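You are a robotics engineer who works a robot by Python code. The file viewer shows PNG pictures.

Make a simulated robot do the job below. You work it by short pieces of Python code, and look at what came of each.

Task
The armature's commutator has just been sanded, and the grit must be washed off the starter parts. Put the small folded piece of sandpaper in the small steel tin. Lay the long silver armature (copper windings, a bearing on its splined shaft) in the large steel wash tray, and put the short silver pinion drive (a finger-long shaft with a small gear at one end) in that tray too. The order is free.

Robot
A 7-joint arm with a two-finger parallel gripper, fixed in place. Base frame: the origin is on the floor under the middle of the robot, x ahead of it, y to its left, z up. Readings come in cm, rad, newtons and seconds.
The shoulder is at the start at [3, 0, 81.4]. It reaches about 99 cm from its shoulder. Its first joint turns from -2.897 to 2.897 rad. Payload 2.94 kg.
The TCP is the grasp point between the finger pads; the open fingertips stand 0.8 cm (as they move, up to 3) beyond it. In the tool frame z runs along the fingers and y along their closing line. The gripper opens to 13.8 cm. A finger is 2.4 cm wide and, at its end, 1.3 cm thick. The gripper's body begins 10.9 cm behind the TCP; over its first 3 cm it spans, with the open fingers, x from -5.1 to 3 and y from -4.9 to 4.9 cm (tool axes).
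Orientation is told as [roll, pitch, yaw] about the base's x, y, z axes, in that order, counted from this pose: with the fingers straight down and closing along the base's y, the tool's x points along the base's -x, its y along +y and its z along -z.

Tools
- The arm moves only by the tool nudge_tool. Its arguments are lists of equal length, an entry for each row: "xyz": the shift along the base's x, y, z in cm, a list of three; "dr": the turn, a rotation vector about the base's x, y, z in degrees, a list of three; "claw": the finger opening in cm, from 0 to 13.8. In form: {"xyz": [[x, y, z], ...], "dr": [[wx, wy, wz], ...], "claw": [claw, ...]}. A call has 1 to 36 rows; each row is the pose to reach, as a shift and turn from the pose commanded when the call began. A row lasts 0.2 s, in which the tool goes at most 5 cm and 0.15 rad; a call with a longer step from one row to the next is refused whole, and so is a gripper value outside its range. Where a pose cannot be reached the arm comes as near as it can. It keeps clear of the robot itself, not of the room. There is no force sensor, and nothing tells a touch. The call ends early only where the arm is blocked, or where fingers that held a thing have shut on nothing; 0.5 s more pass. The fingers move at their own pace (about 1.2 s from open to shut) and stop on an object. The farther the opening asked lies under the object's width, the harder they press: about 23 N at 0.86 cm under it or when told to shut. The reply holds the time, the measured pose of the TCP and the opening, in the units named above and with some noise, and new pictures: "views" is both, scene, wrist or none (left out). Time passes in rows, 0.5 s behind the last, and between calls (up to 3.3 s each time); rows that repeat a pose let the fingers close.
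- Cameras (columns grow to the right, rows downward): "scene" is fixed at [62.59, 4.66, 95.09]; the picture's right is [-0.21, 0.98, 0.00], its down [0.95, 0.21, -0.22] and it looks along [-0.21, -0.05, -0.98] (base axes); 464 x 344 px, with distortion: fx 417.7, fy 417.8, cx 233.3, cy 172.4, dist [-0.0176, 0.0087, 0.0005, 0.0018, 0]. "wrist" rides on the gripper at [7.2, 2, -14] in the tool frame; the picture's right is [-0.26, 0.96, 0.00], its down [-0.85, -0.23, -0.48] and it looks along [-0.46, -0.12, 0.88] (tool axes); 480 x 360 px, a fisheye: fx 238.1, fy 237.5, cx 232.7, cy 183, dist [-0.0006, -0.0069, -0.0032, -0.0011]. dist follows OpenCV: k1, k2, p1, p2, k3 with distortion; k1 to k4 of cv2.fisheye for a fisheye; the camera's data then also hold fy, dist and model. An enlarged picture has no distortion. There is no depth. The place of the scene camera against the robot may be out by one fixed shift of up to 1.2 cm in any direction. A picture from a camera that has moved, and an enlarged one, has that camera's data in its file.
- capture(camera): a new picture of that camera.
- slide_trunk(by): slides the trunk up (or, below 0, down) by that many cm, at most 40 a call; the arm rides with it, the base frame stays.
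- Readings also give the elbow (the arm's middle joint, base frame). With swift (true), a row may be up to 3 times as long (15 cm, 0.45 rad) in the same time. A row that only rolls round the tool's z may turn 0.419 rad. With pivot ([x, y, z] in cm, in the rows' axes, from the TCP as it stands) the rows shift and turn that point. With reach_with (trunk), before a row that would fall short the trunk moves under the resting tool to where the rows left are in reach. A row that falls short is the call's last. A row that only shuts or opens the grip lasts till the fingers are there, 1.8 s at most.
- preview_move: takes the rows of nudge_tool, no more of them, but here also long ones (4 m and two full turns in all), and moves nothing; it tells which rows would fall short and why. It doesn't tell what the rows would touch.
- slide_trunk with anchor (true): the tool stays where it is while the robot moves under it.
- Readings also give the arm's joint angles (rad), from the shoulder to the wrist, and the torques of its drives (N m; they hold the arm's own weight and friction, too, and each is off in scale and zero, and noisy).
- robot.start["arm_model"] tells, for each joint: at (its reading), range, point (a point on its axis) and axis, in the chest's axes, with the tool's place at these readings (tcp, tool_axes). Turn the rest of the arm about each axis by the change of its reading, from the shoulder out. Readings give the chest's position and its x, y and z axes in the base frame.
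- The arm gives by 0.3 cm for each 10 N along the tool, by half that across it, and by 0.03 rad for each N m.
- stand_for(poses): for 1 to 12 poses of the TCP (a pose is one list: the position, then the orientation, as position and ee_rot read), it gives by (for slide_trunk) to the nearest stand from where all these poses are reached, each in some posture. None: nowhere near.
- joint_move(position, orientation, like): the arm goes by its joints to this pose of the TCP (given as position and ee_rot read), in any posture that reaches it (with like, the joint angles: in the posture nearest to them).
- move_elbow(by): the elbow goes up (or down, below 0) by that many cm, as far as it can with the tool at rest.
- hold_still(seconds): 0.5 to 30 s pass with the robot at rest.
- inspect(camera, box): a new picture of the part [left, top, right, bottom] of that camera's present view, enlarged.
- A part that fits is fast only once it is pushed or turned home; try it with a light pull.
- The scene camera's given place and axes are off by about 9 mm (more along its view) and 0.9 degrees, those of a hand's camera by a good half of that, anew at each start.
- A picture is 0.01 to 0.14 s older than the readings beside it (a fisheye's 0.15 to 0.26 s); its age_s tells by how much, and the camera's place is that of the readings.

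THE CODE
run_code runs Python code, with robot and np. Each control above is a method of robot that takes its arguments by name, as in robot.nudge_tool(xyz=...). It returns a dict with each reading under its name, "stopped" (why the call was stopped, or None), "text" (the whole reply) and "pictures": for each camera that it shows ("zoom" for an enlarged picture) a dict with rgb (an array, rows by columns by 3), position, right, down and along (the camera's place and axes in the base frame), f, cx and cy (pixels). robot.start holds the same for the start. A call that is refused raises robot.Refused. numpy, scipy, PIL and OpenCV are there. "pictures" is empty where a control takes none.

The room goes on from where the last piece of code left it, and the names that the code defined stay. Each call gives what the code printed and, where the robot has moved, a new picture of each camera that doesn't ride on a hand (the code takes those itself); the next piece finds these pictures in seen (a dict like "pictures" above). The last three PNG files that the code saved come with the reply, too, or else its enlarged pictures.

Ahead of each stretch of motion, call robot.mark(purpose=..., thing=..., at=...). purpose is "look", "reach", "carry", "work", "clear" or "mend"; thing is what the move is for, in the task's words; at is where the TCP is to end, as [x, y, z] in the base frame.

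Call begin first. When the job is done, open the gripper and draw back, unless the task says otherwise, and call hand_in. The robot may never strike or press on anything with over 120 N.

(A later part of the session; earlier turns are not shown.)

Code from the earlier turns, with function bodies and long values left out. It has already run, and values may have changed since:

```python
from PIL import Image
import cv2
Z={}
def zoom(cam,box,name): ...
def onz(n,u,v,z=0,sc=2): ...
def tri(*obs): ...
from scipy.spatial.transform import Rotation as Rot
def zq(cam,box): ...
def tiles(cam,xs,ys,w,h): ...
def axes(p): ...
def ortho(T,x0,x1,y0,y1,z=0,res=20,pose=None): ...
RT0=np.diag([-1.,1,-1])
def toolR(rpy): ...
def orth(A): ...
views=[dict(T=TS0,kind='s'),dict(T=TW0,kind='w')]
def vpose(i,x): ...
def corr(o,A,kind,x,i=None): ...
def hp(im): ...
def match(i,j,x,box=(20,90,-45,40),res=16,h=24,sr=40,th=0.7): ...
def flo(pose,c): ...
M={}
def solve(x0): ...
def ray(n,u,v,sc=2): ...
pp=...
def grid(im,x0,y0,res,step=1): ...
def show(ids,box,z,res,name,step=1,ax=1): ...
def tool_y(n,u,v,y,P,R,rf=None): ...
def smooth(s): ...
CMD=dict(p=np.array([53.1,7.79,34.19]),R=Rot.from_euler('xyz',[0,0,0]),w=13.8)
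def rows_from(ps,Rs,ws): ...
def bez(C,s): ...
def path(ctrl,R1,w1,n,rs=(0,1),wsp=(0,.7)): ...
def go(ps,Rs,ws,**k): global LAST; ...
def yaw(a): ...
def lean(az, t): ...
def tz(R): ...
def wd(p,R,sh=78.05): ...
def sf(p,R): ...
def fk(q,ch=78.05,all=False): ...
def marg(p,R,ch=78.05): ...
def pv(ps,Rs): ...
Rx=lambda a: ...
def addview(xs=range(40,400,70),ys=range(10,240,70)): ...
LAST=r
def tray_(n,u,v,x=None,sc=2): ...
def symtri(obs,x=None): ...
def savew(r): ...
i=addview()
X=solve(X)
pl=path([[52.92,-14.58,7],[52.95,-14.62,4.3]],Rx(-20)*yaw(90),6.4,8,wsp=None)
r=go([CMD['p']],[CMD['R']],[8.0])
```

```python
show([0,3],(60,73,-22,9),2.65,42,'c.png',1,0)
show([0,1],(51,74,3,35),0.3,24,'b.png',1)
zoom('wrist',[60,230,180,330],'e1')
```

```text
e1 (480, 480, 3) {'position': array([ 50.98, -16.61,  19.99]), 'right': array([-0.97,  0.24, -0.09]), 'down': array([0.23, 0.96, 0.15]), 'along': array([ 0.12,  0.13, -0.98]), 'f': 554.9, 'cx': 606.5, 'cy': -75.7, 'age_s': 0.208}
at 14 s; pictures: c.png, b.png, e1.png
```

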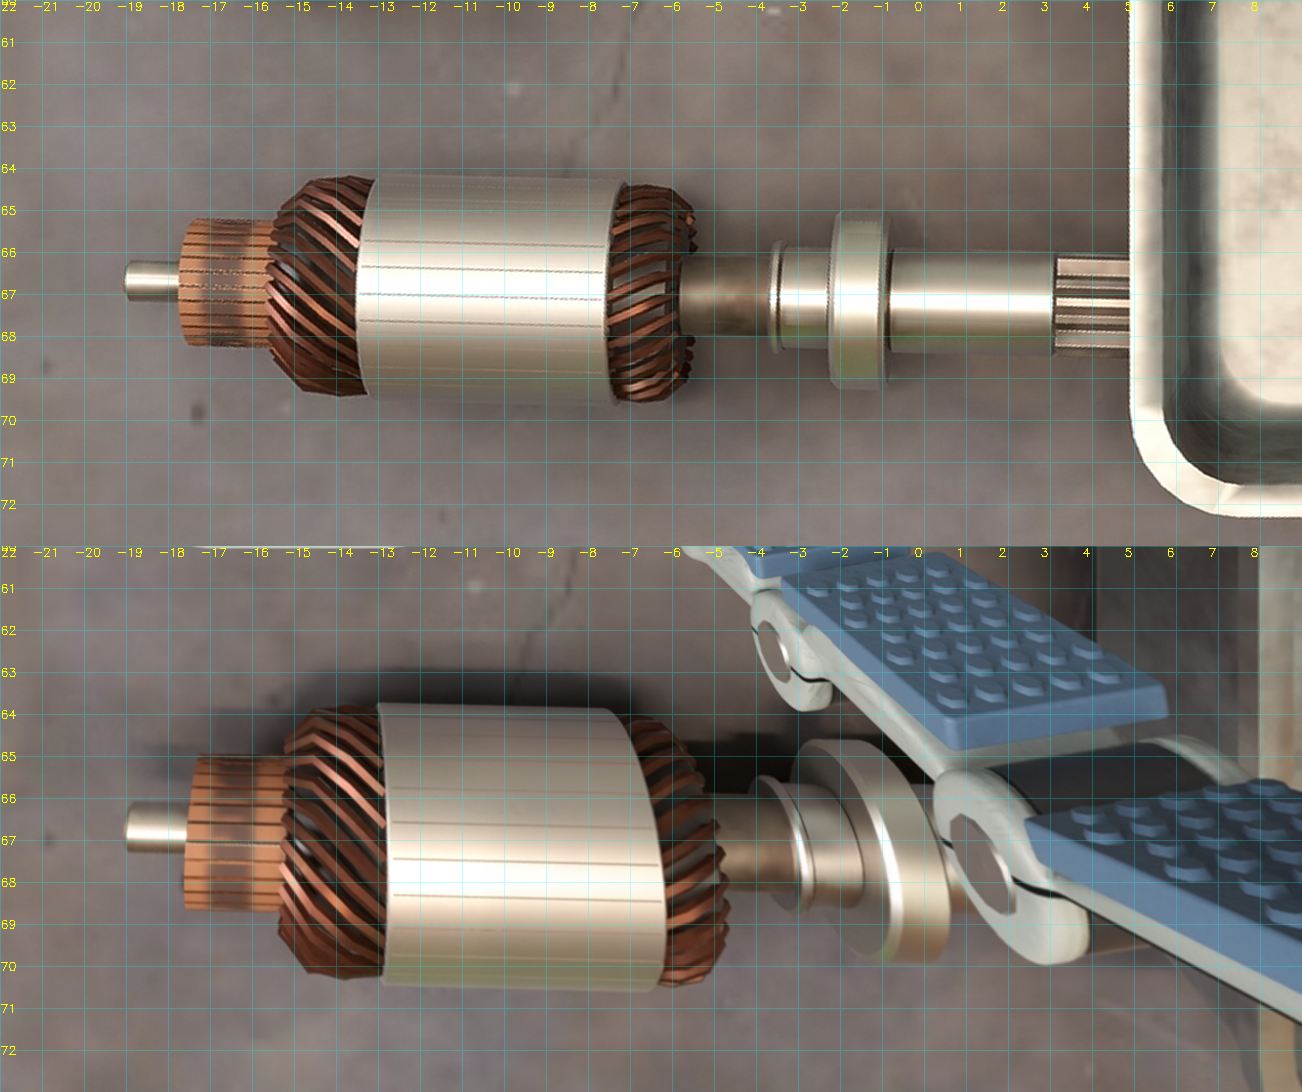

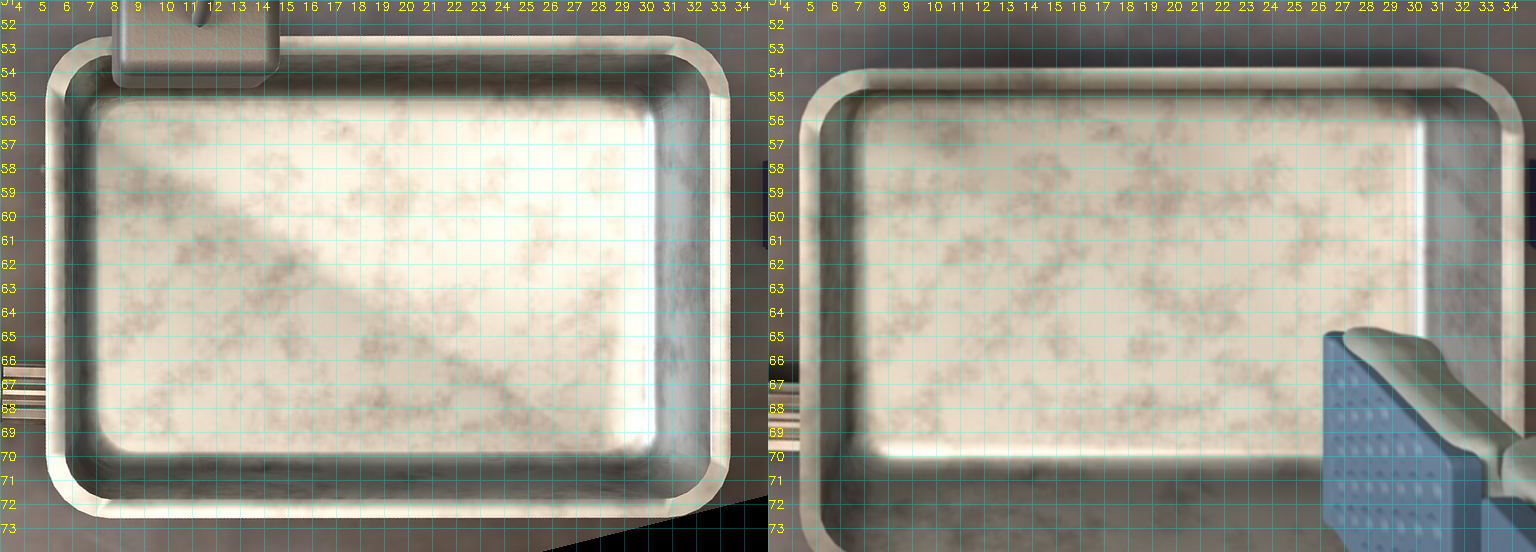

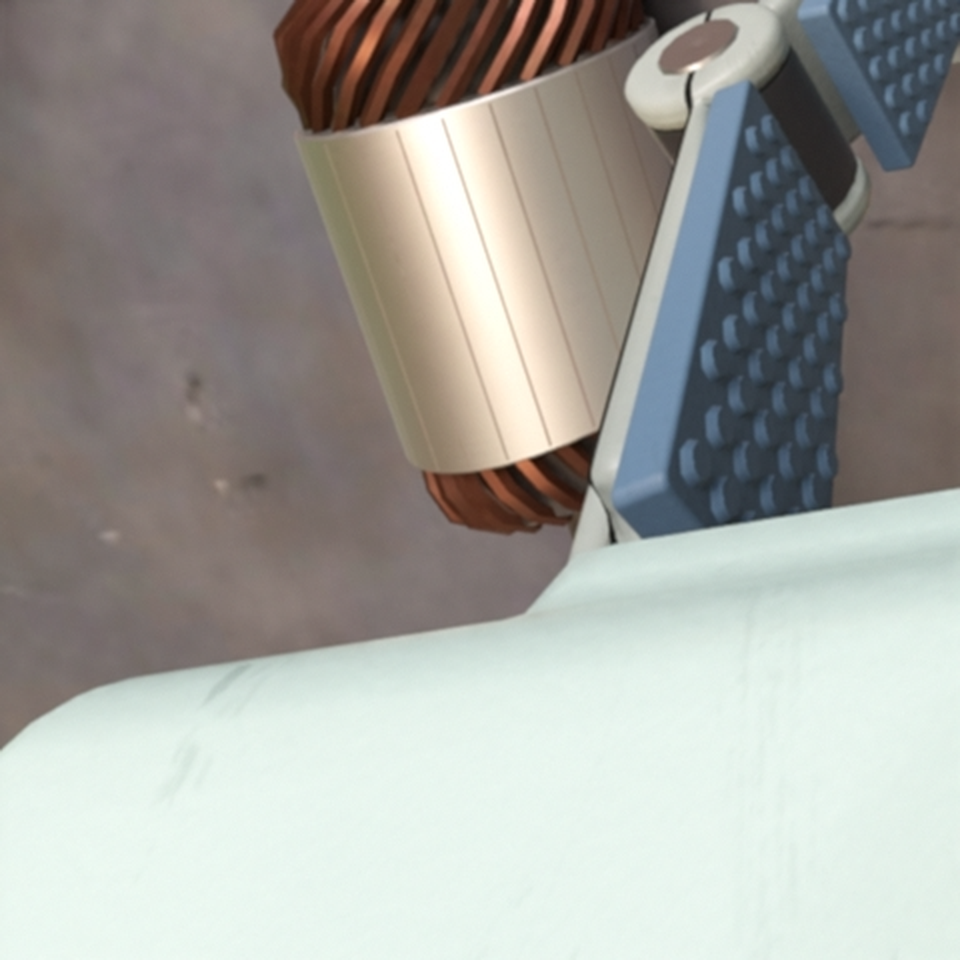

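```python
def marg(p,R,ch=77.99):
    w=np.array(p)-27.2*tz(R)-[2.99,.01,ch]; r=np.hypot(w[0],w[1]); return 35.16-np.hypot(r-30.19,w[2]+19.91)
def zt(w): return 3.0-(6.9-np.sqrt(6.9**2-(w/2-1.85)**2))
def fpts(p,R,w):
    z=zt(w);h=w/2;pr=[(h+a,z-b) for a in (0,.65,1.3) for b in np.arange(0,8,.5)]
    for cy,cz in ((h+1.4,z-3.6),(h+1.5,z-7.6)): pr+=[(cy+np.cos(a),cz+np.sin(a)) for a in np.arange(0,6.28,.5)]
    pr+=[(h+2.2,z-b) for b in np.arange(4,7.6,.5)]
    P=np.array([(x,s*y,zz) for y,zz in pr for s in(-1,1) for x in(-1.25,0,1.25)]+[(x,y,-10.9) for x in(-5.1,3) for y in(-4.9,4.9)])
    return np.array(p)+R.apply(P@RT0)
def rrect(P,c,hx,hy,r):
    q=np.abs(P[:,:2]-c)-np.c_[np.broadcast_to(hx,len(P)),np.broadcast_to(hy,len(P))]+r; return np.linalg.norm(np.maximum(q,0),axis=1)+np.minimum(q.max(1),0)-r
def d_tin(P):
    d=np.c_[rrect(P,[53.02,-14.9],6.7,3.3,1.3),P[:,2]-3.55]; return (np.linalg.norm(np.maximum(d,0),axis=1)+np.minimum(d.max(1),0)).min()
TC=np.array([62.5,18.4])
def d_tray(P): # distance to the wall and rim profile
    s=rrect(P,TC,8.75,12.65,1.8); Q=np.c_[s,P[:,2]]; D=[]
    for a,b in (((-1.0,.3),(0,5.8)),((0,5.8),(.8,5.8))):
        a,b=np.array(a),np.array(b);t=np.clip((Q-a)@(b-a)/((b-a)@(b-a)),0,1);D.append(np.linalg.norm(Q-a-t[:,None]*(b-a),axis=1))
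    return np.min(D)
PROF=[(-10.45,-9.1,.5),(-9.1,-6.9,1.53),(-6.9,-4.6,2.55),(-4.6,1.4,2.665),(1.4,3.1,2.55),(3.1,4.95,.97),(4.95,6.45,1.3),(6.45,7.8,2.15),(7.8,14.5,1.25)]
def d_rev(P,c,a,prof=PROF):
    s=(P-c)@a; r=np.linalg.norm(P-c-s[:,None]*a,axis=1); out=[]
    for s0,s1,R_ in prof:
        d=np.c_[np.abs(s-(s0+s1)/2)-(s1-s0)/2,r-R_]; out.append((np.linalg.norm(np.maximum(d,0),axis=1)+np.minimum(d.max(1),0)).min())
    return min(out)
def az(a): return np.array([np.cos(np.radians(a)),np.sin(np.radians(a)),0])
C=np.array([66.93,-8.6,2.665]); AA=az(88.65)
def check(pl,c=None,a=None):
    for p,R,w in zip(*pl):
        P=fpts(p,R,w); print(np.array(p),'w %.1f reach %.2f floor %.2f tin %.2f tray %.2f arm %.2f'%(w,marg(p,R),P[:,2].min(),d_tin(P),d_tray(P),d_rev(P,C if c is None else c,AA if a is None else a)))
def grip(axis_az,t,side): # closing line square to the axis; t lean across the axis, side lean along it
    return yaw(axis_az-90)*lean(0,t)*lean(90,side)*yaw(90)
Rg=grip(88.65,30.5,-3.3)
for b in (2.7,2.8,2.9,3.0): print(b,marg(C-b*tz(Rg),Rg))
pre=C-7.0*tz(Rg)
pl=path([[52.95,-14.3,11],[55,-11,15],pre-4*tz(Rg),pre],Rg,6.9,17,rs=(.25,.9),wsp=(.4,.7))
check(pl)
t=robot.preview_move(**rows_from(*pl))['text'];print(t)
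```

```text
2.7 -0.13618032135058655
2.8 -0.03624534950430558
2.9 0.06368925251864965
3.0 0.1636234815520865
[ 52.95 -14.61   4.49] w 8.0 reach 0.70 floor 1.57 tin -1.98 tray 13.17 arm 5.15
[ 52.96 -14.57   5.03] w 8.0 reach 1.13 floor 2.10 tin -1.45 tray 13.44 arm 5.28
[ 53.   -14.48   5.86] w 8.0 reach 1.78 floor 2.94 tin -0.61 tray 13.87 arm 5.54
[ 53.1  -14.3    6.94] w 8.0 reach 2.59 floor 4.02 tin 0.47 tray 14.42 arm 5.93
[ 53.31 -13.99   8.19] w 8.0 reach 3.58 floor 5.23 tin 1.68 tray 15.13 arm 5.97
[ 53.71 -13.5    9.51] w 8.0 reach 4.92 floor 6.41 tin 2.86 tray 16.08 arm 6.08
[ 54.38 -12.8   10.77] w 8.0 reach 6.34 floor 7.42 tin 3.87 tray 17.12 arm 6.29
[ 55.38 -11.92  11.74] w 7.7 reach 7.52 floor 8.10 tin 4.55 tray 16.72 arm 6.45
[ 56.65 -10.96  12.26] w 7.5 reach 8.21 floor 8.31 tin 4.90 tray 15.72 arm 6.40
[ 58.03 -10.07  12.29] w 7.3 reach 8.37 floor 8.07 tin 4.85 tray 14.59 arm 6.15
[59.39 -9.32 11.94] w 7.1 reach 8.08 floor 7.49 tin 4.36 tray 13.59 arm 5.71
[60.61 -8.76 11.36] w 6.9 reach 7.44 floor 6.73 tin 3.69 tray 12.82 arm 5.00
[61.64 -8.39 10.65] w 6.9 reach 6.59 floor 5.88 tin 3.09 tray 12.24 arm 4.35
[62.44 -8.18  9.92] w 6.9 reach 5.68 floor 5.07 tin 2.79 tray 11.86 arm 3.76
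[62.99 -8.1   9.29] w 6.9 reach 4.89 floor 4.40 tin 2.78 tray 11.69 arm 3.24
[63.29 -8.1   8.85] w 6.9 reach 4.35 floor 3.96 tin 2.81 tray 11.65 arm 2.85
[63.39 -8.11  8.69] w 6.9 reach 4.16 floor 3.79 tin 2.82 tray 11.65 arm 2.70
every row is in reach
at 14 s; pictures: scene
```

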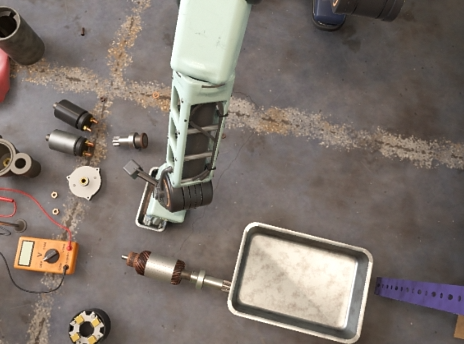

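```python
robot.mark(purpose='reach',thing='long silver armature',at=(C-2.85*tz(Rg)).round(2).tolist())
pl=path([[52.95,-14.3,10.5],[55,-11,13.5],pre-3.3*tz(Rg),pre],Rg,6.9,14,rs=(.25,.9),wsp=(.4,.6))
r=go(*pl,views='wrist'); savew(r)
i=addview(); X=np.r_[X,np.zeros(6)]; M[0,i]=match(0,i,X,sr=16); M[3,i]=match(3,i,X,sr=16); X=solve(X)
print(X[12:].reshape(-1,6)*[1,1,1,57,57,57])
zoom('wrist',[190,200,340,320],'e2')
views[i]['T']+= [Z['e2']]
show([0,i],(60,73,-22,9),2.665,42,'c.png',1,0)
```

```text
None t: 16.7
position: [63.37, -8.14, 8.72]
ee_rot: [-0.536, 0.053, 1.517]
gripper_width: 7.04
joint angles: [-0.113, 1.901, -0.379, 0.99, -0.429, -0.298, -0.756]
joint torques: [1.4, -17.47, -0.84, -1.09, 0.29, -0.8, 0.13]
elbow: [35.92, 2.58, 63.31]
joints allow a turn about the tool's z of: [6.283, -2.967]
trunk travel left (down, up): [0.0, 45.3]
chest position: [-0.01, 0.01, 77.98]
chest axes: [[1.0, 0.0, 0.0], [0.0, 1.0, 0.0], [0.0, 0.0, 1.0]]
(0, 1) 285 median 0.01
(0, 2) 298 median 0.012
(0, 3) 165 median 0.012
(1, 3) 219 median 0.016
(0, 4) 268 median 0.012
(3, 4) 193 median 0.012
(0, 5) 44 median 0.017
(3, 5) 81 median 0.013
scene [ 0.39 -0.12  2.54] [0.44 0.79 1.56] wrist [-0.14  0.41  0.17] [0.41 0.29 0.09] sd [0.02 0.03 0.05] [0.04 0.05 0.06]
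[[ 0.03  0.05 -0.09 -0.16  0.05  0.17]
 [ 0.06  0.05 -0.    0.01 -0.07  0.22]
 [-0.05 -0.03  0.19 -0.    0.09 -0.15]
 [-0.   -0.09 -0.15  0.34 -0.11 -0.06]
 [-0.04  0.01  0.06 -0.15 -0.16  0.02]]
e2 (480, 480, 3) {'position': array([ 54.17, -14.28,  20.09]), 'right': array([-0.82,  0.28, -0.5 ]), 'down': array([0.  , 0.88, 0.48]), 'along': array([ 0.58,  0.39, -0.72]), 'f': 631.1, 'cx': 129.2, 'cy': -7.4, 'age_s': 0.224}
at 17 s; pictures: scene, w.png, e2.png, c.png
```

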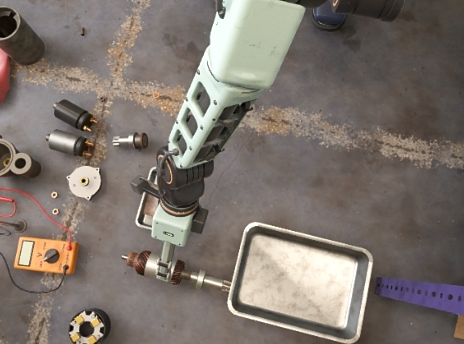

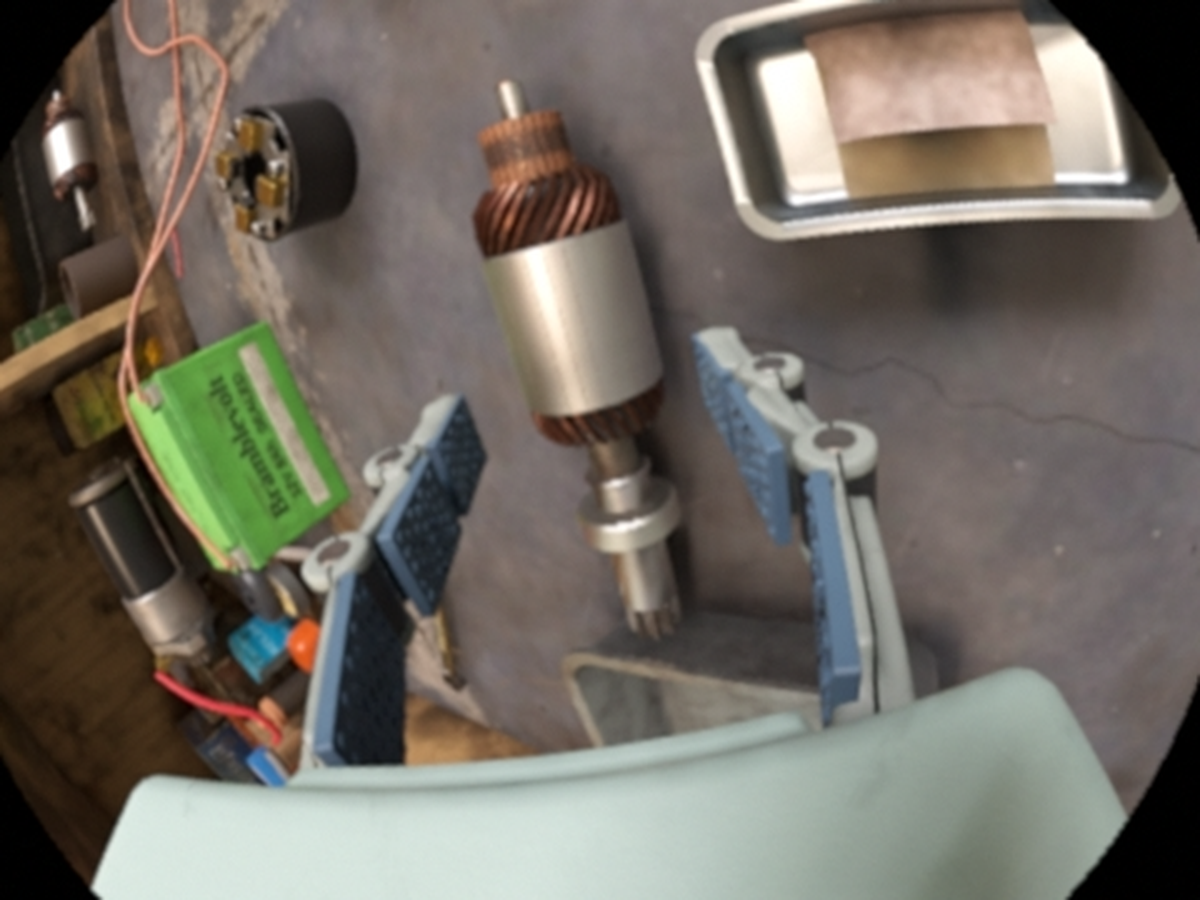

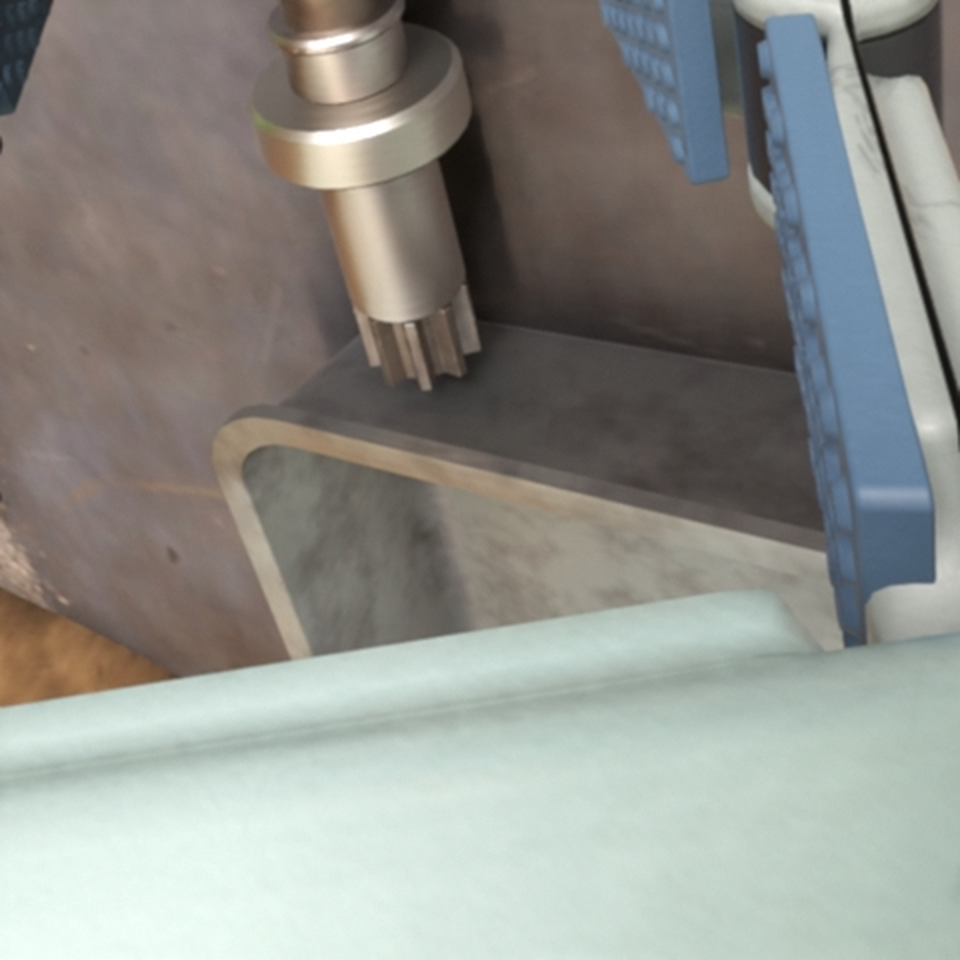

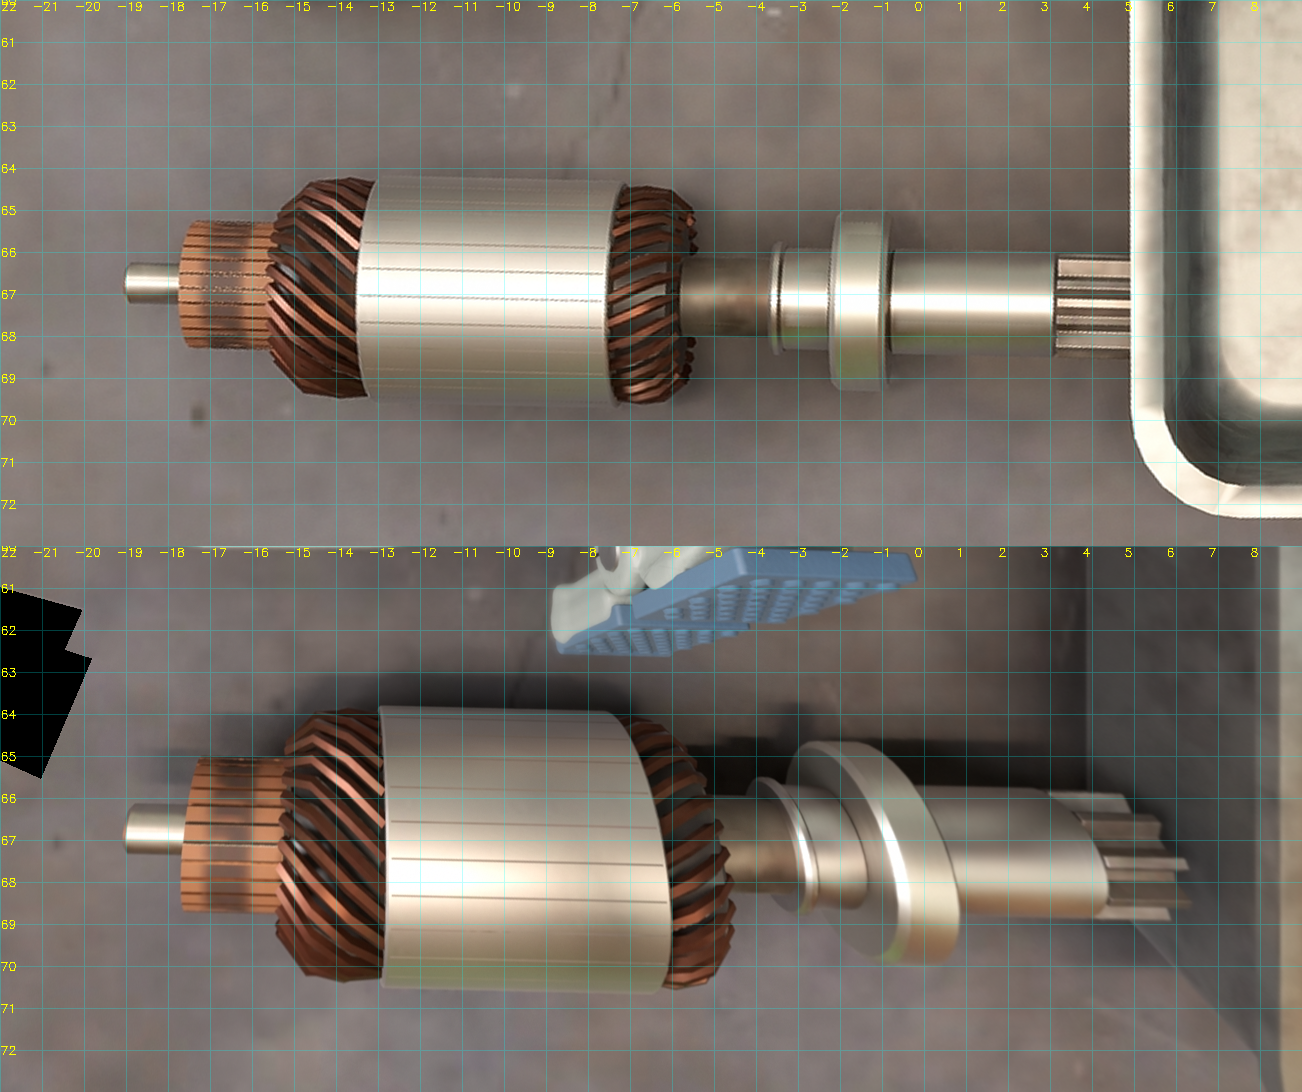

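```python
PROF[-1]=(7.8,13.55,1.25); C=np.array([66.95,-8.6,2.665])
pl=path([C-2.85*tz(Rg)],Rg,6.4,8,wsp=(0,.25))
check(pl); print(robot.preview_move(**rows_from(*pl))['text'])
r=go(*pl); zoom('wrist',[130,20,350,270],'h3')
def rel(c): # object point in tool frame
    return toolR(LAST['ee_rot']).T@(c-np.array(LAST['position']))
print(rel(C))
```

```text
[63.48 -8.13  8.53] w 6.7 reach 3.98 floor 3.68 tin 2.88 tray 11.66 arm 2.46
[63.72 -8.16  8.13] w 6.4 reach 3.51 floor 3.32 tin 2.95 tray 11.53 arm 2.01
[64.06 -8.2   7.56] w 6.4 reach 2.85 floor 2.75 tin 2.79 tray 11.10 arm 1.55
[64.45 -8.26  6.9 ] w 6.4 reach 2.08 floor 2.09 tin 2.54 tray 10.62 arm 1.09
[64.84 -8.31  6.25] w 6.4 reach 1.32 floor 1.43 tin 2.46 tray 10.18 arm 0.76
[65.18 -8.36  5.67] w 6.4 reach 0.65 floor 0.86 tin 2.46 tray 9.83 arm 0.58
[65.42 -8.39  5.27] w 6.4 reach 0.18 floor 0.46 tin 2.51 tray 9.59 arm 0.54
[65.51 -8.4   5.12] w 6.4 reach 0.00 floor 0.30 tin 2.52 tray 9.50 arm 0.54
every row is in reach
None t: 18.6
position: [65.38, -8.34, 5.19]
ee_rot: [-0.534, 0.053, 1.519]
gripper_width: 6.37
joint angles: [0.044, 2.063, -0.209, 0.618, -0.663, -0.096, -0.749]
joint torques: [1.41, -18.04, -0.76, -1.93, -0.04, -0.76, 0.08]
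elbow: [33.27, -1.79, 57.89]
joints allow a turn about the tool's z of: [5.76, -2.443]
trunk travel left (down, up): [0.0, 45.3]
chest position: [-0.01, 0.01, 77.98]
chest axes: [[1.0, 0.0, 0.0], [0.0, 1.0, 0.0], [0.0, 0.0, 1.0]]
h3 (480, 480, 3) {'position': array([ 56.36, -14.49,  16.57]), 'right': array([-0.82,  0.28, -0.51]), 'down': array([0.  , 0.88, 0.48]), 'along': array([ 0.58,  0.39, -0.72]), 'f': 357.0, 'cx': 222.1, 'cy': 329.5, 'age_s': 0.206}
[ 0.04 -0.07  2.98]
at 19 s; pictures: scene, h3.png
```

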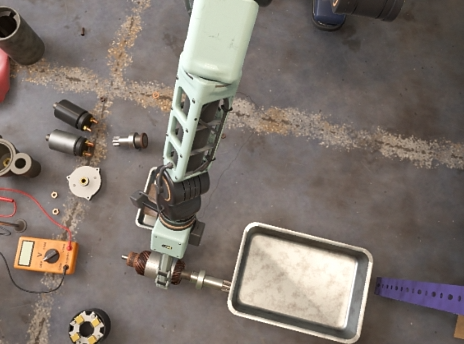

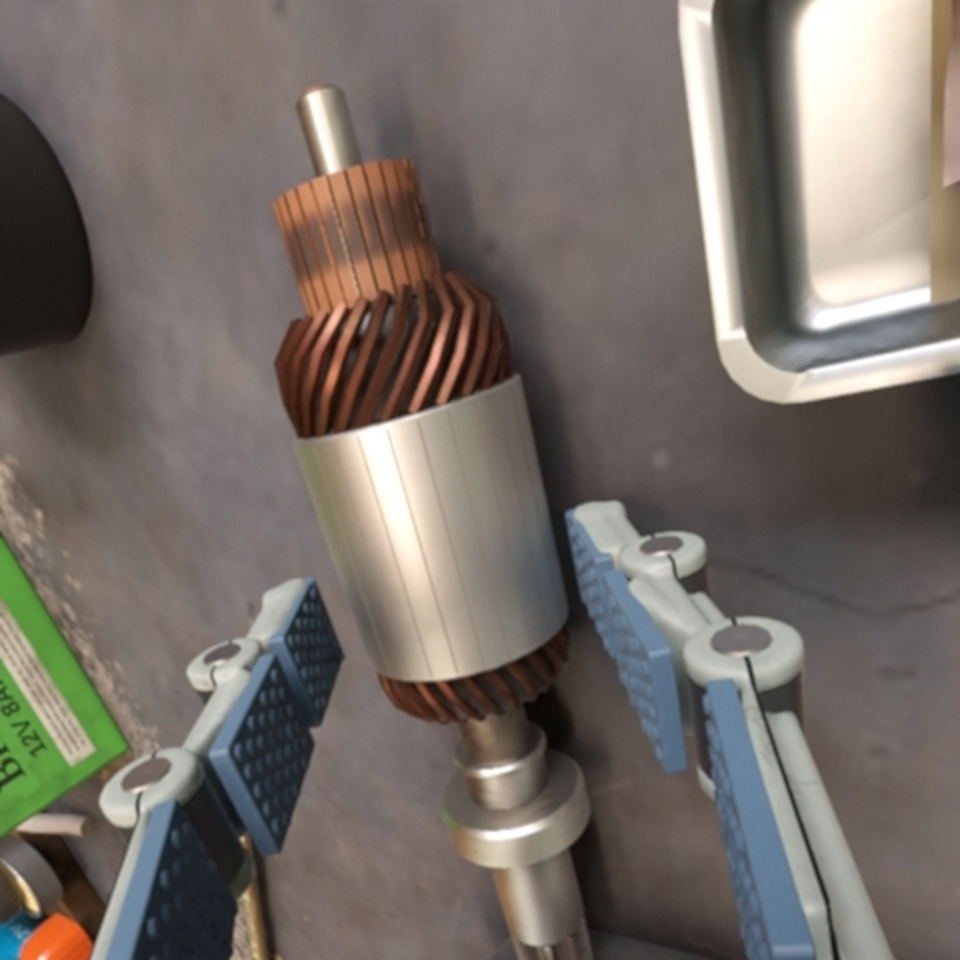

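```python
r=go([CMD['p']],[CMD['R']],[4.2]); zoom('wrist',[130,20,350,270],'h3')
def axis_in_tool(n,L,Rr,rad=2.665):
    # L, Rr: two pixels on each silhouette edge of the core
    ns=[]
    for E in (L,Rr):
        o,d1=tray_(n,*E[0]);_,d2=tray_(n,*E[1]); m=np.cross(d1,d2); ns.append(m/np.linalg.norm(m))
    mid=tray_(n,*np.mean(L+Rr,0))[1]; ns=[m*np.sign(m@mid) for m in ns]; a=np.cross(*ns); a/=np.linalg.norm(a); a*=-np.sign(a[0])
    c=np.linalg.solve(np.array([ns[0],ns[1],[1,0,0]]),[rad+ns[0]@o,rad+ns[1]@o,0]); return c,a
```

```text
None t: 19.4
position: [65.36, -8.34, 5.18]
ee_rot: [-0.534, 0.053, 1.519]
gripper_width: 5.37
joint angles: [0.042, 2.063, -0.211, 0.62, -0.663, -0.096, -0.749]
joint torques: [1.81, -18.6, -0.79, -2.0, -0.04, -0.73, 0.08]
elbow: [33.27, -1.79, 57.89]
joints allow a turn about the tool's z of: [5.76, -2.443]
trunk travel left (down, up): [0.0, 45.3]
chest position: [-0.01, 0.01, 77.98]
chest axes: [[1.0, 0.0, 0.0], [0.0, 1.0, 0.0], [0.0, 0.0, 1.0]]
h3 (480, 480, 3) {'position': array([ 56.34, -14.49,  16.56]), 'right': array([-0.82,  0.28, -0.51]), 'down': array([0.  , 0.88, 0.48]), 'along': array([ 0.58,  0.39, -0.72]), 'f': 357.0, 'cx': 222.1, 'cy': 329.5, 'age_s': 0.206}
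at 19 s; pictures: scene, h3.png
```

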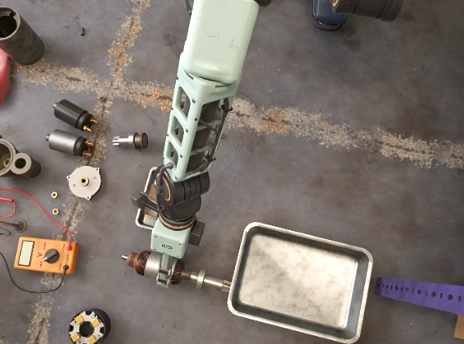

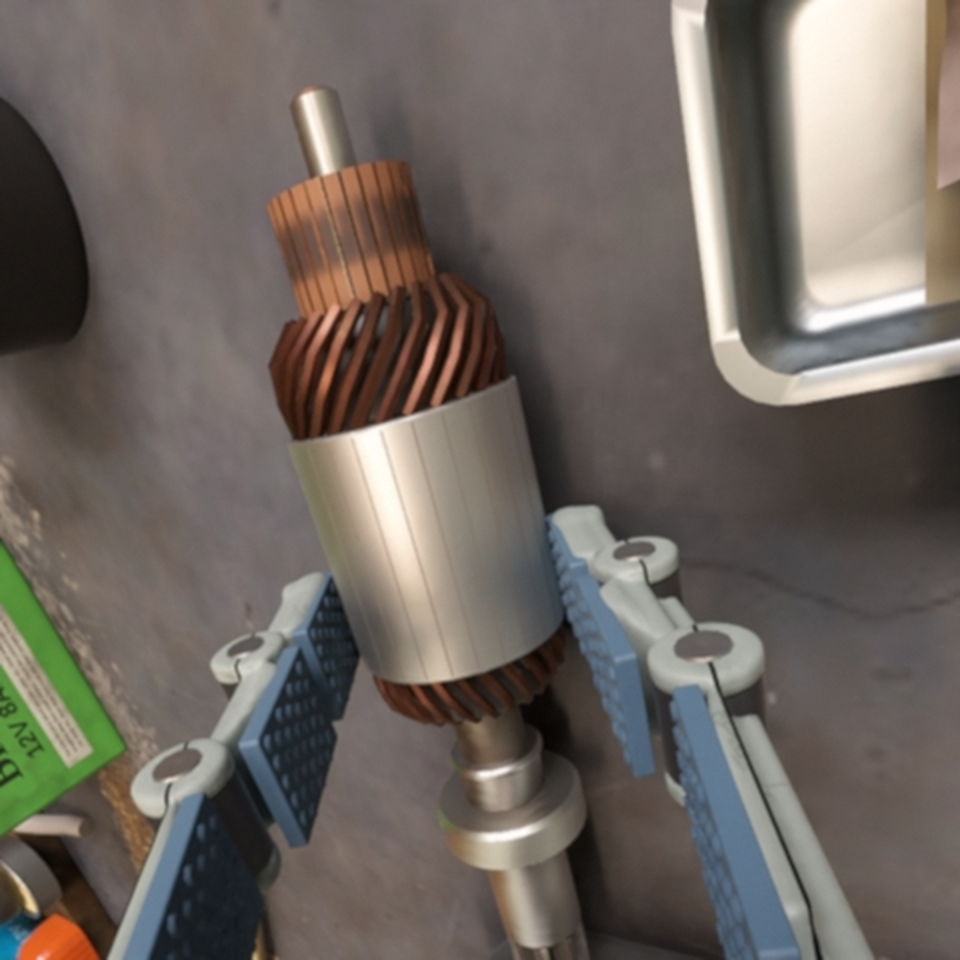

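```python
print(axis_in_tool('h3',[(291,444),(352,640)],[(514,378),(545,510)]))
Rg2=grip(88.65,26,-3.3); C2=np.array([64.4,-9.1,2.665])
check(([C2-b*tz(Rg2) for b in (2.95,2.5,2.15)],[Rg2]*3,[5.8]*3),C2)
PPROF=[(-2.55,-2.1,1.87),(-2.1,-.6,1.35),(-.6,.6,2.05),(.6,4.5,1.15)]
def revpts(c,a,prof,ds=.6):
    u=np.cross(a,[0,0,1]);u/=np.linalg.norm(u);v=np.cross(a,u); an=np.arange(0,6.28,.39)
    return np.array([c+s*a+r*(np.cos(t)*u+np.sin(t)*v) for s0,s1,r in prof for s in np.linspace(s0,s1,max(2,int((s1-s0)/ds))) for t in an])
for A_ in (112,115,118,121,124):
    for gx in (62.8,63.3,63.8):
        best=max((d_tray(revpts(np.array([gx,gy,2.9]),az(A_),PROF)),gy) for gy in np.arange(15.5,18,.2))
        c=np.array([gx,best[1],2.9]);R=grip(A_,26,-3.3);p=c-2.15*tz(R)
        print(A_,c,'wall %.2f reach %.2f fing %.2f'%(best[0],marg(p,R),d_tray(fpts(p,R,6.2))))
```

```text
(array([0.  , 0.04, 2.2 ]), array([-0.97,  0.01, -0.25]))
[63.11 -8.9   5.31] w 5.8 reach 1.25 floor 0.79 tin 1.57 tray 10.56 arm 0.24
[63.31 -8.93  4.91] w 5.8 reach 0.81 floor 0.38 tin 1.55 tray 10.30 arm 0.24
[63.46 -8.95  4.59] w 5.8 reach 0.46 floor 0.07 tin 1.53 tray 10.11 arm 0.24
112 [62.8 16.9  2.9] wall 0.53 reach 0.62 fing 1.25
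112 [63.3 16.9  2.9] wall 0.53 reach 0.35 fing 1.68
112 [63.8 16.9  2.9] wall 0.53 reach 0.08 fing 2.14
115 [62.8 16.9  2.9] wall 0.75 reach 0.61 fing 1.33
115 [63.3 16.9  2.9] wall 0.75 reach 0.35 fing 1.76
115 [63.8 16.9  2.9] wall 0.75 reach 0.07 fing 2.23
118 [62.8 16.9  2.9] wall 1.01 reach 0.59 fing 1.42
118 [63.3 16.9  2.9] wall 1.01 reach 0.32 fing 1.86
118 [63.8 16.9  2.9] wall 1.01 reach 0.04 fing 2.33
121 [62.8 17.7  2.9] wall 0.46 reach 0.43 fing 1.53
121 [63.3 17.1  2.9] wall 0.95 reach 0.24 fing 1.98
121 [63.8 17.3  2.9] wall 0.90 reach -0.06 fing 2.46
124 [62.8 17.9  2.9] wall 0.06 reach 0.33 fing 1.67
124 [63.3 17.9  2.9] wall 0.40 reach 0.06 fing 2.13
124 [63.8 17.9  2.9] wall 0.55 reach -0.22 fing 2.60
at 19 s; pictures: none, as the robot has not moved
```

```python
C2=np.array([64.4,-9.4,2.665])
tgt=C2-2.98*tz(Rg2)+[0,0,0.1]
robot.mark(purpose='work',thing='long silver armature',at=tgt.round(2).tolist())
pl=path([tgt],Rg2,4.2,7,wsp=None); print(robot.preview_move(**rows_from(*pl))['text'])
r=go(*pl); zoom('wrist',[130,20,350,270],'h3')
def proj(p,P):
    kind='s' if p['position'][2]>90 else 'w'
    o,A=corr(np.array(p['position']),orth(axes(p)),kind,X); c=(np.atleast_2d(P)-o)@A.T
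    return np.c_[c[:,0]/c[:,2]*p['f']+p['cx'],c[:,1]/c[:,2]*p['f']+p['cy']]
def overlay(n,c,a,prof=PROF):
    p=Z[n]; im=cv2.resize(p['rgb'],None,fx=2,fy=2,interpolation=cv2.INTER_CUBIC)
    u=np.cross(a,[0,0,1]);u/=np.linalg.norm(u);v=np.cross(a,u); an=np.linspace(0,6.283,40)
    for s0,s1,r_ in prof:
        for s in (s0,s1):
            q=proj(p,np.array([c+s*a+r_*(np.cos(t)*u+np.sin(t)*v) for t in an]))*2+.5
            cv2.polylines(im,[np.round(q*16).astype('i4')],True,(0,255,0),1,cv2.LINE_AA,4)
    Image.fromarray(im).save(n+'.png')
overlay('h3',C2,AA); print(rel(C2))
zoom('scene',[110,215,245,315],'s1'); overlay('s1',C2,AA)
```

```text
every row is in reach
None t: 21.2
position: [63.09, -9.1, 5.26]
ee_rot: [-0.454, 0.052, 1.521]
gripper_width: 5.37
joint angles: [0.096, 1.986, -0.106, 0.744, -0.778, -0.063, -0.775]
joint torques: [2.75, -19.89, 0.25, -2.33, -0.13, -0.47, 0.02]
elbow: [34.4, -3.33, 59.97]
joints allow a turn about the tool's z of: [6.283, -3.142]
trunk travel left (down, up): [0.0, 45.3]
chest position: [0.02, -0.0, 77.98]
chest axes: [[1.0, 0.0, -0.0005], [0.0, 1.0, 0.0001], [0.0005, -0.0001, 1.0]]
h3 (480, 480, 3) {'position': array([ 55.03, -15.29,  17.32]), 'right': array([-0.85,  0.28, -0.43]), 'down': array([0.04, 0.87, 0.49]), 'along': array([ 0.52,  0.4 , -0.76]), 'f': 357.0, 'cx': 222.1, 'cy': 329.5, 'age_s': 0.222}
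[ 0.1  -0.05  2.92]
s1 (348, 464, 3) {'position': array([62.59,  4.66, 95.09]), 'right': array([-0.21,  0.98,  0.  ]), 'down': array([ 0.95,  0.21, -0.22]), 'along': array([-0.21, -0.05, -0.98]), 'f': 1428.9, 'cx': 423.9, 'cy': -143.7, 'age_s': 0.019}
at 21 s; pictures: scene, h3.png, s1.png
```

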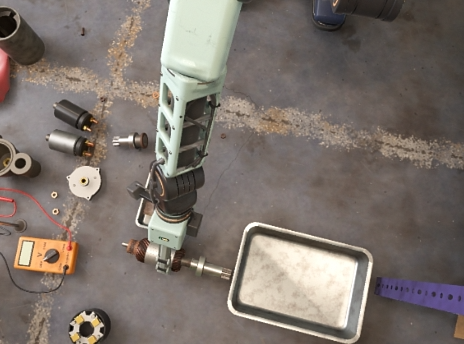

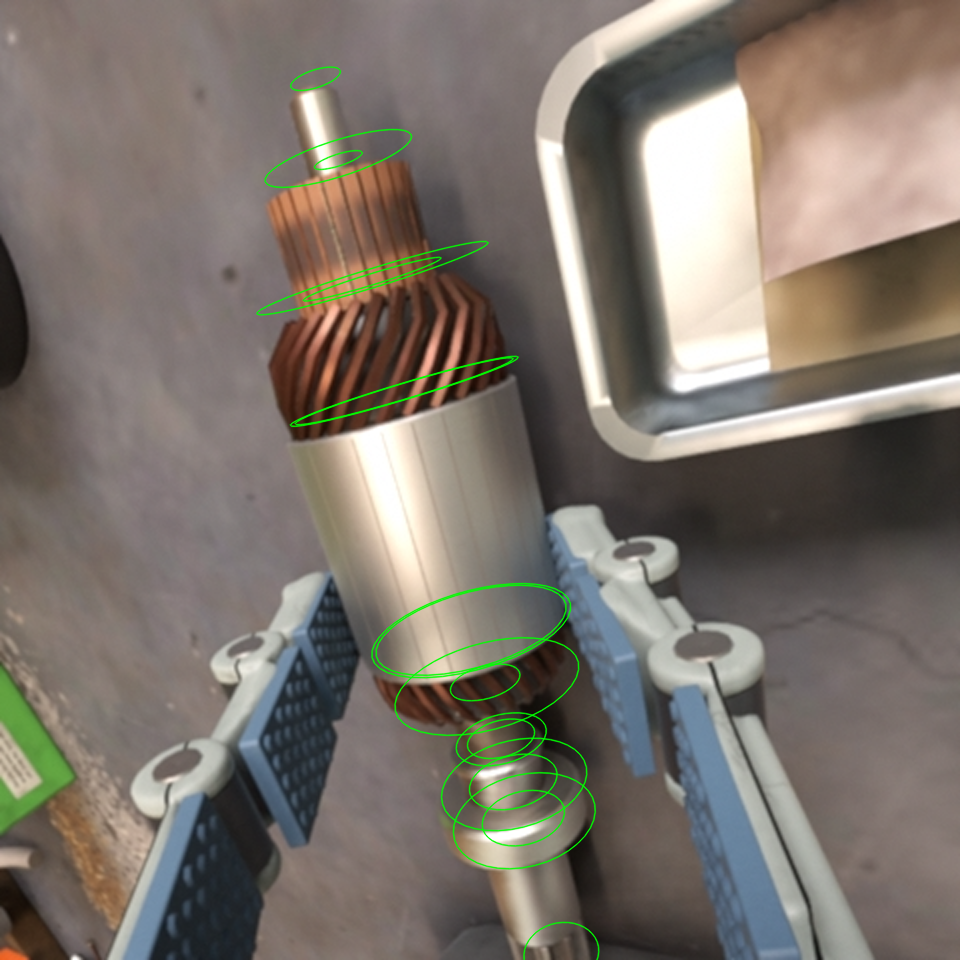

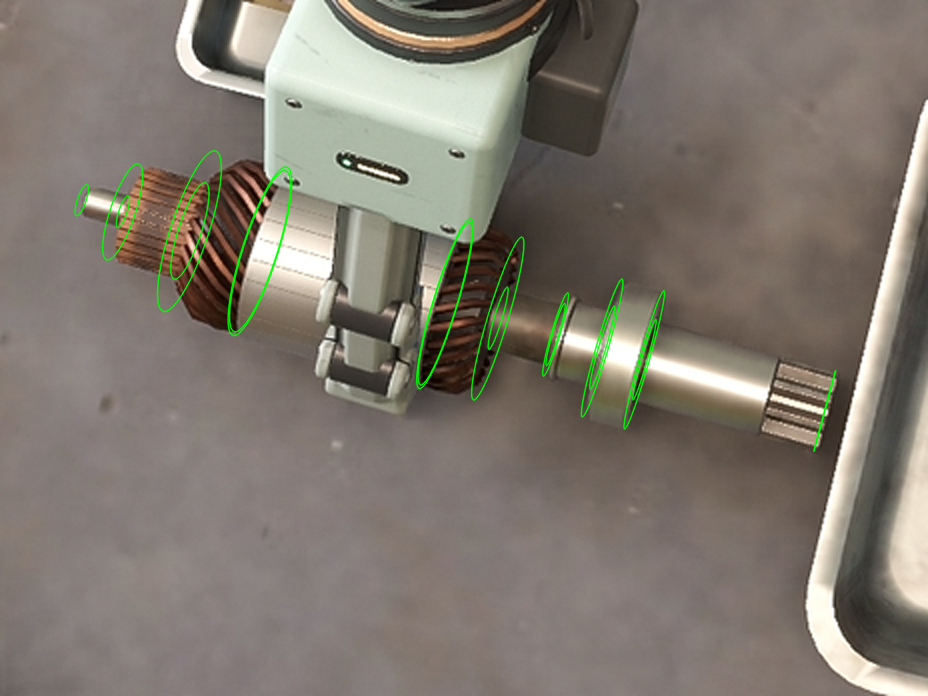

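```python
C2=np.array([64.42,-9.33,2.665]); g=C2-2.15*tz(Rg2)
robot.mark(purpose='reach',thing='long silver armature',at=g.round(2).tolist())
p0=CMD['p'].copy()
r=go([p0,(p0+g)/2,g],[Rg2]*3,[5.85]*3)
print(rel(C2))
r=go([g],[Rg2],[4.0]); zoom('wrist',[130,20,350,270],'h3'); overlay('h3',C2,AA); print(rel(C2))
```

```text
None t: 22.7
position: [63.53, -9.09, 4.72]
ee_rot: [-0.453, 0.05, 1.521]
gripper_width: 5.84
joint angles: [0.143, 2.03, -0.01, 0.656, -0.852, -0.002, -0.819]
joint torques: [1.22, -17.47, 0.09, -1.53, -0.08, -0.55, 0.13]
elbow: [33.42, -4.5, 59.23]
joints allow a turn about the tool's z of: [6.283, -3.142]
trunk travel left (down, up): [0.0, 45.3]
chest position: [-0.01, 0.01, 77.98]
chest axes: [[1.0, 0.0, 0.0], [0.0, 1.0, 0.0], [0.0, 0.0, 1.0]]
[0.09 0.09 2.25]
None t: 23.5
position: [63.69, -9.12, 4.75]
ee_rot: [-0.459, 0.051, 1.522]
gripper_width: 5.36
joint angles: [0.143, 2.03, -0.014, 0.656, -0.85, -0.007, -0.817]
joint torques: [2.64, -15.97, 0.51, -0.95, -0.12, 0.24, 0.19]
elbow: [33.42, -4.5, 59.23]
joints allow a turn about the tool's z of: [6.283, -3.142]
trunk travel left (down, up): [0.0, 45.3]
chest position: [-0.02, 0.01, 77.98]
chest axes: [[1.0, 0.0, 0.0003], [0.0, 1.0, 0.0], [-0.0003, 0.0, 1.0]]
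h3 (480, 480, 3) {'position': array([ 55.39, -15.3 ,  16.76]), 'right': array([-0.85,  0.28, -0.44]), 'down': array([0.04, 0.87, 0.49]), 'along': array([ 0.52,  0.4 , -0.75]), 'f': 357.0, 'cx': 222.1, 'cy': 329.5, 'age_s': 0.204}
[0.07 0.26 2.2 ]
at 24 s; pictures: scene, h3.png
```

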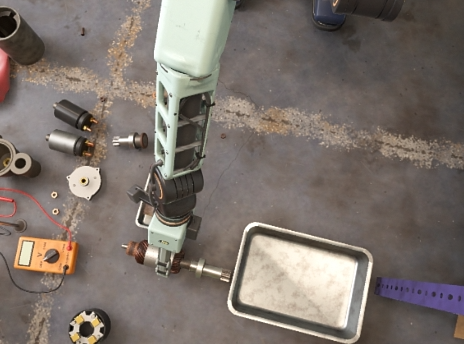

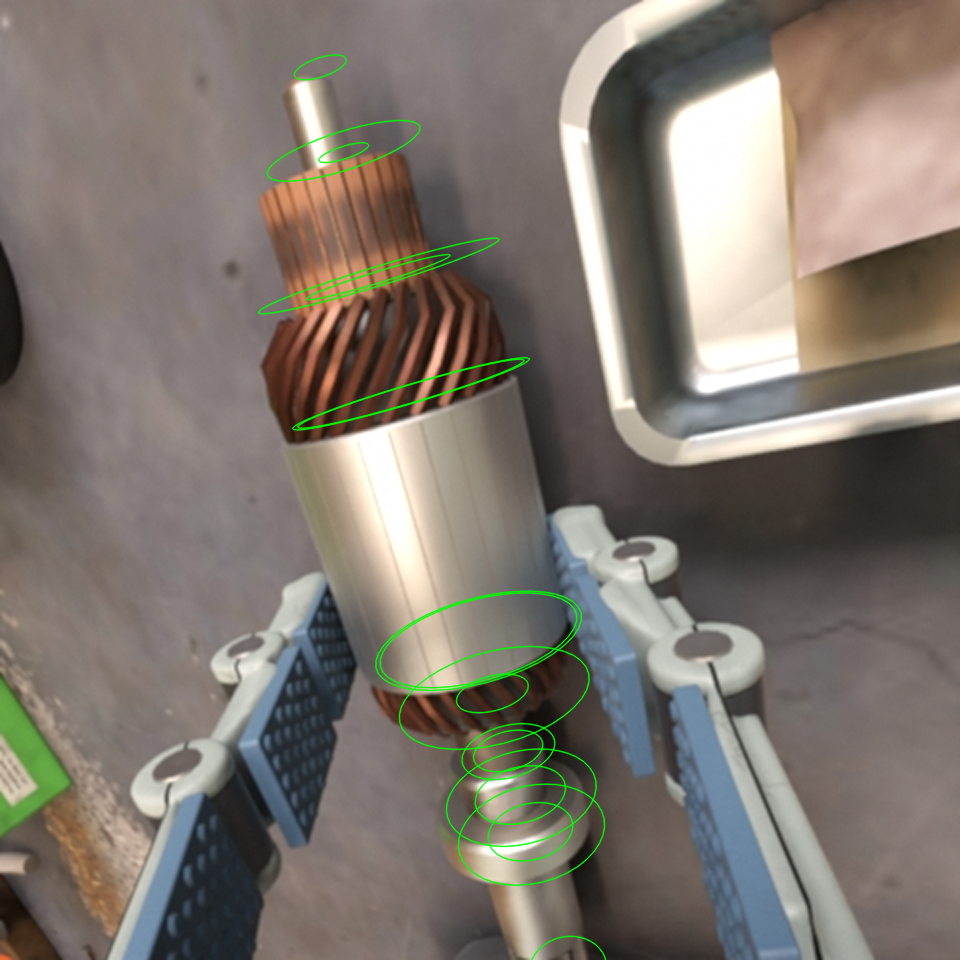

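```python
CT=np.array([63.2,16.9,2.9]); RT=grip(118,26,-3.3); pT=CT-2.25*tz(RT)
robot.mark(purpose='carry',thing='long silver armature',at=pT.round(2).tolist())
pl=path([g+[0,-.1,4],g+[0,0,8]],Rg2,4.0,9,wsp=None); print(robot.preview_move(**rows_from(*pl))['text'])
r=go(*pl); zoom('wrist',[130,20,350,270],'h4')
def held(b=2.25):
    R=Rot.from_euler('xyz',LAST['ee_rot']); return np.array(LAST['position'])+b*tz(R),(R*Rg2.inv()).apply(AA)
overlay('h4',*held()); print(held())
zoom('scene',[100,215,255,325],'s1'); overlay('s1',*held())
```

```text
every row is in reach
None t: 26.2
position: [63.6, -9.23, 12.55]
ee_rot: [-0.45, 0.05, 1.521]
gripper_width: 5.36
joint angles: [0.009, 1.735, -0.213, 1.103, -0.646, -0.183, -0.798]
joint torques: [1.35, -25.47, -1.68, -2.91, 0.14, -1.6, 0.1]
elbow: [38.01, -1.27, 68.73]
joints allow a turn about the tool's z of: [6.283, -3.316]
trunk travel left (down, up): [0.0, 45.3]
chest position: [0.0, 0.02, 78.04]
chest axes: [[1.0, 0.0, -0.0013], [0.0, 1.0, 0.0002], [0.0013, -0.0002, 1.0]]
h4 (480, 480, 3) {'position': array([ 55.36, -15.4 ,  24.69]), 'right': array([-0.86,  0.28, -0.43]), 'down': array([0.04, 0.87, 0.49]), 'along': array([ 0.51,  0.4 , -0.76]), 'f': 357.0, 'cx': 222.1, 'cy': 329.5, 'age_s': 0.203}
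(array([64.57, -9.38, 10.53]), array([0.02, 1.  , 0.  ]))
s1 (348, 464, 3) {'position': array([62.59,  4.66, 95.09]), 'right': array([-0.21,  0.98,  0.  ]), 'down': array([ 0.95,  0.21, -0.22]), 'along': array([-0.21, -0.05, -0.98]), 'f': 1244.0, 'cx': 399.2, 'cy': -117.5, 'age_s': 0.034}
at 26 s; pictures: scene, h4.png, s1.png
```

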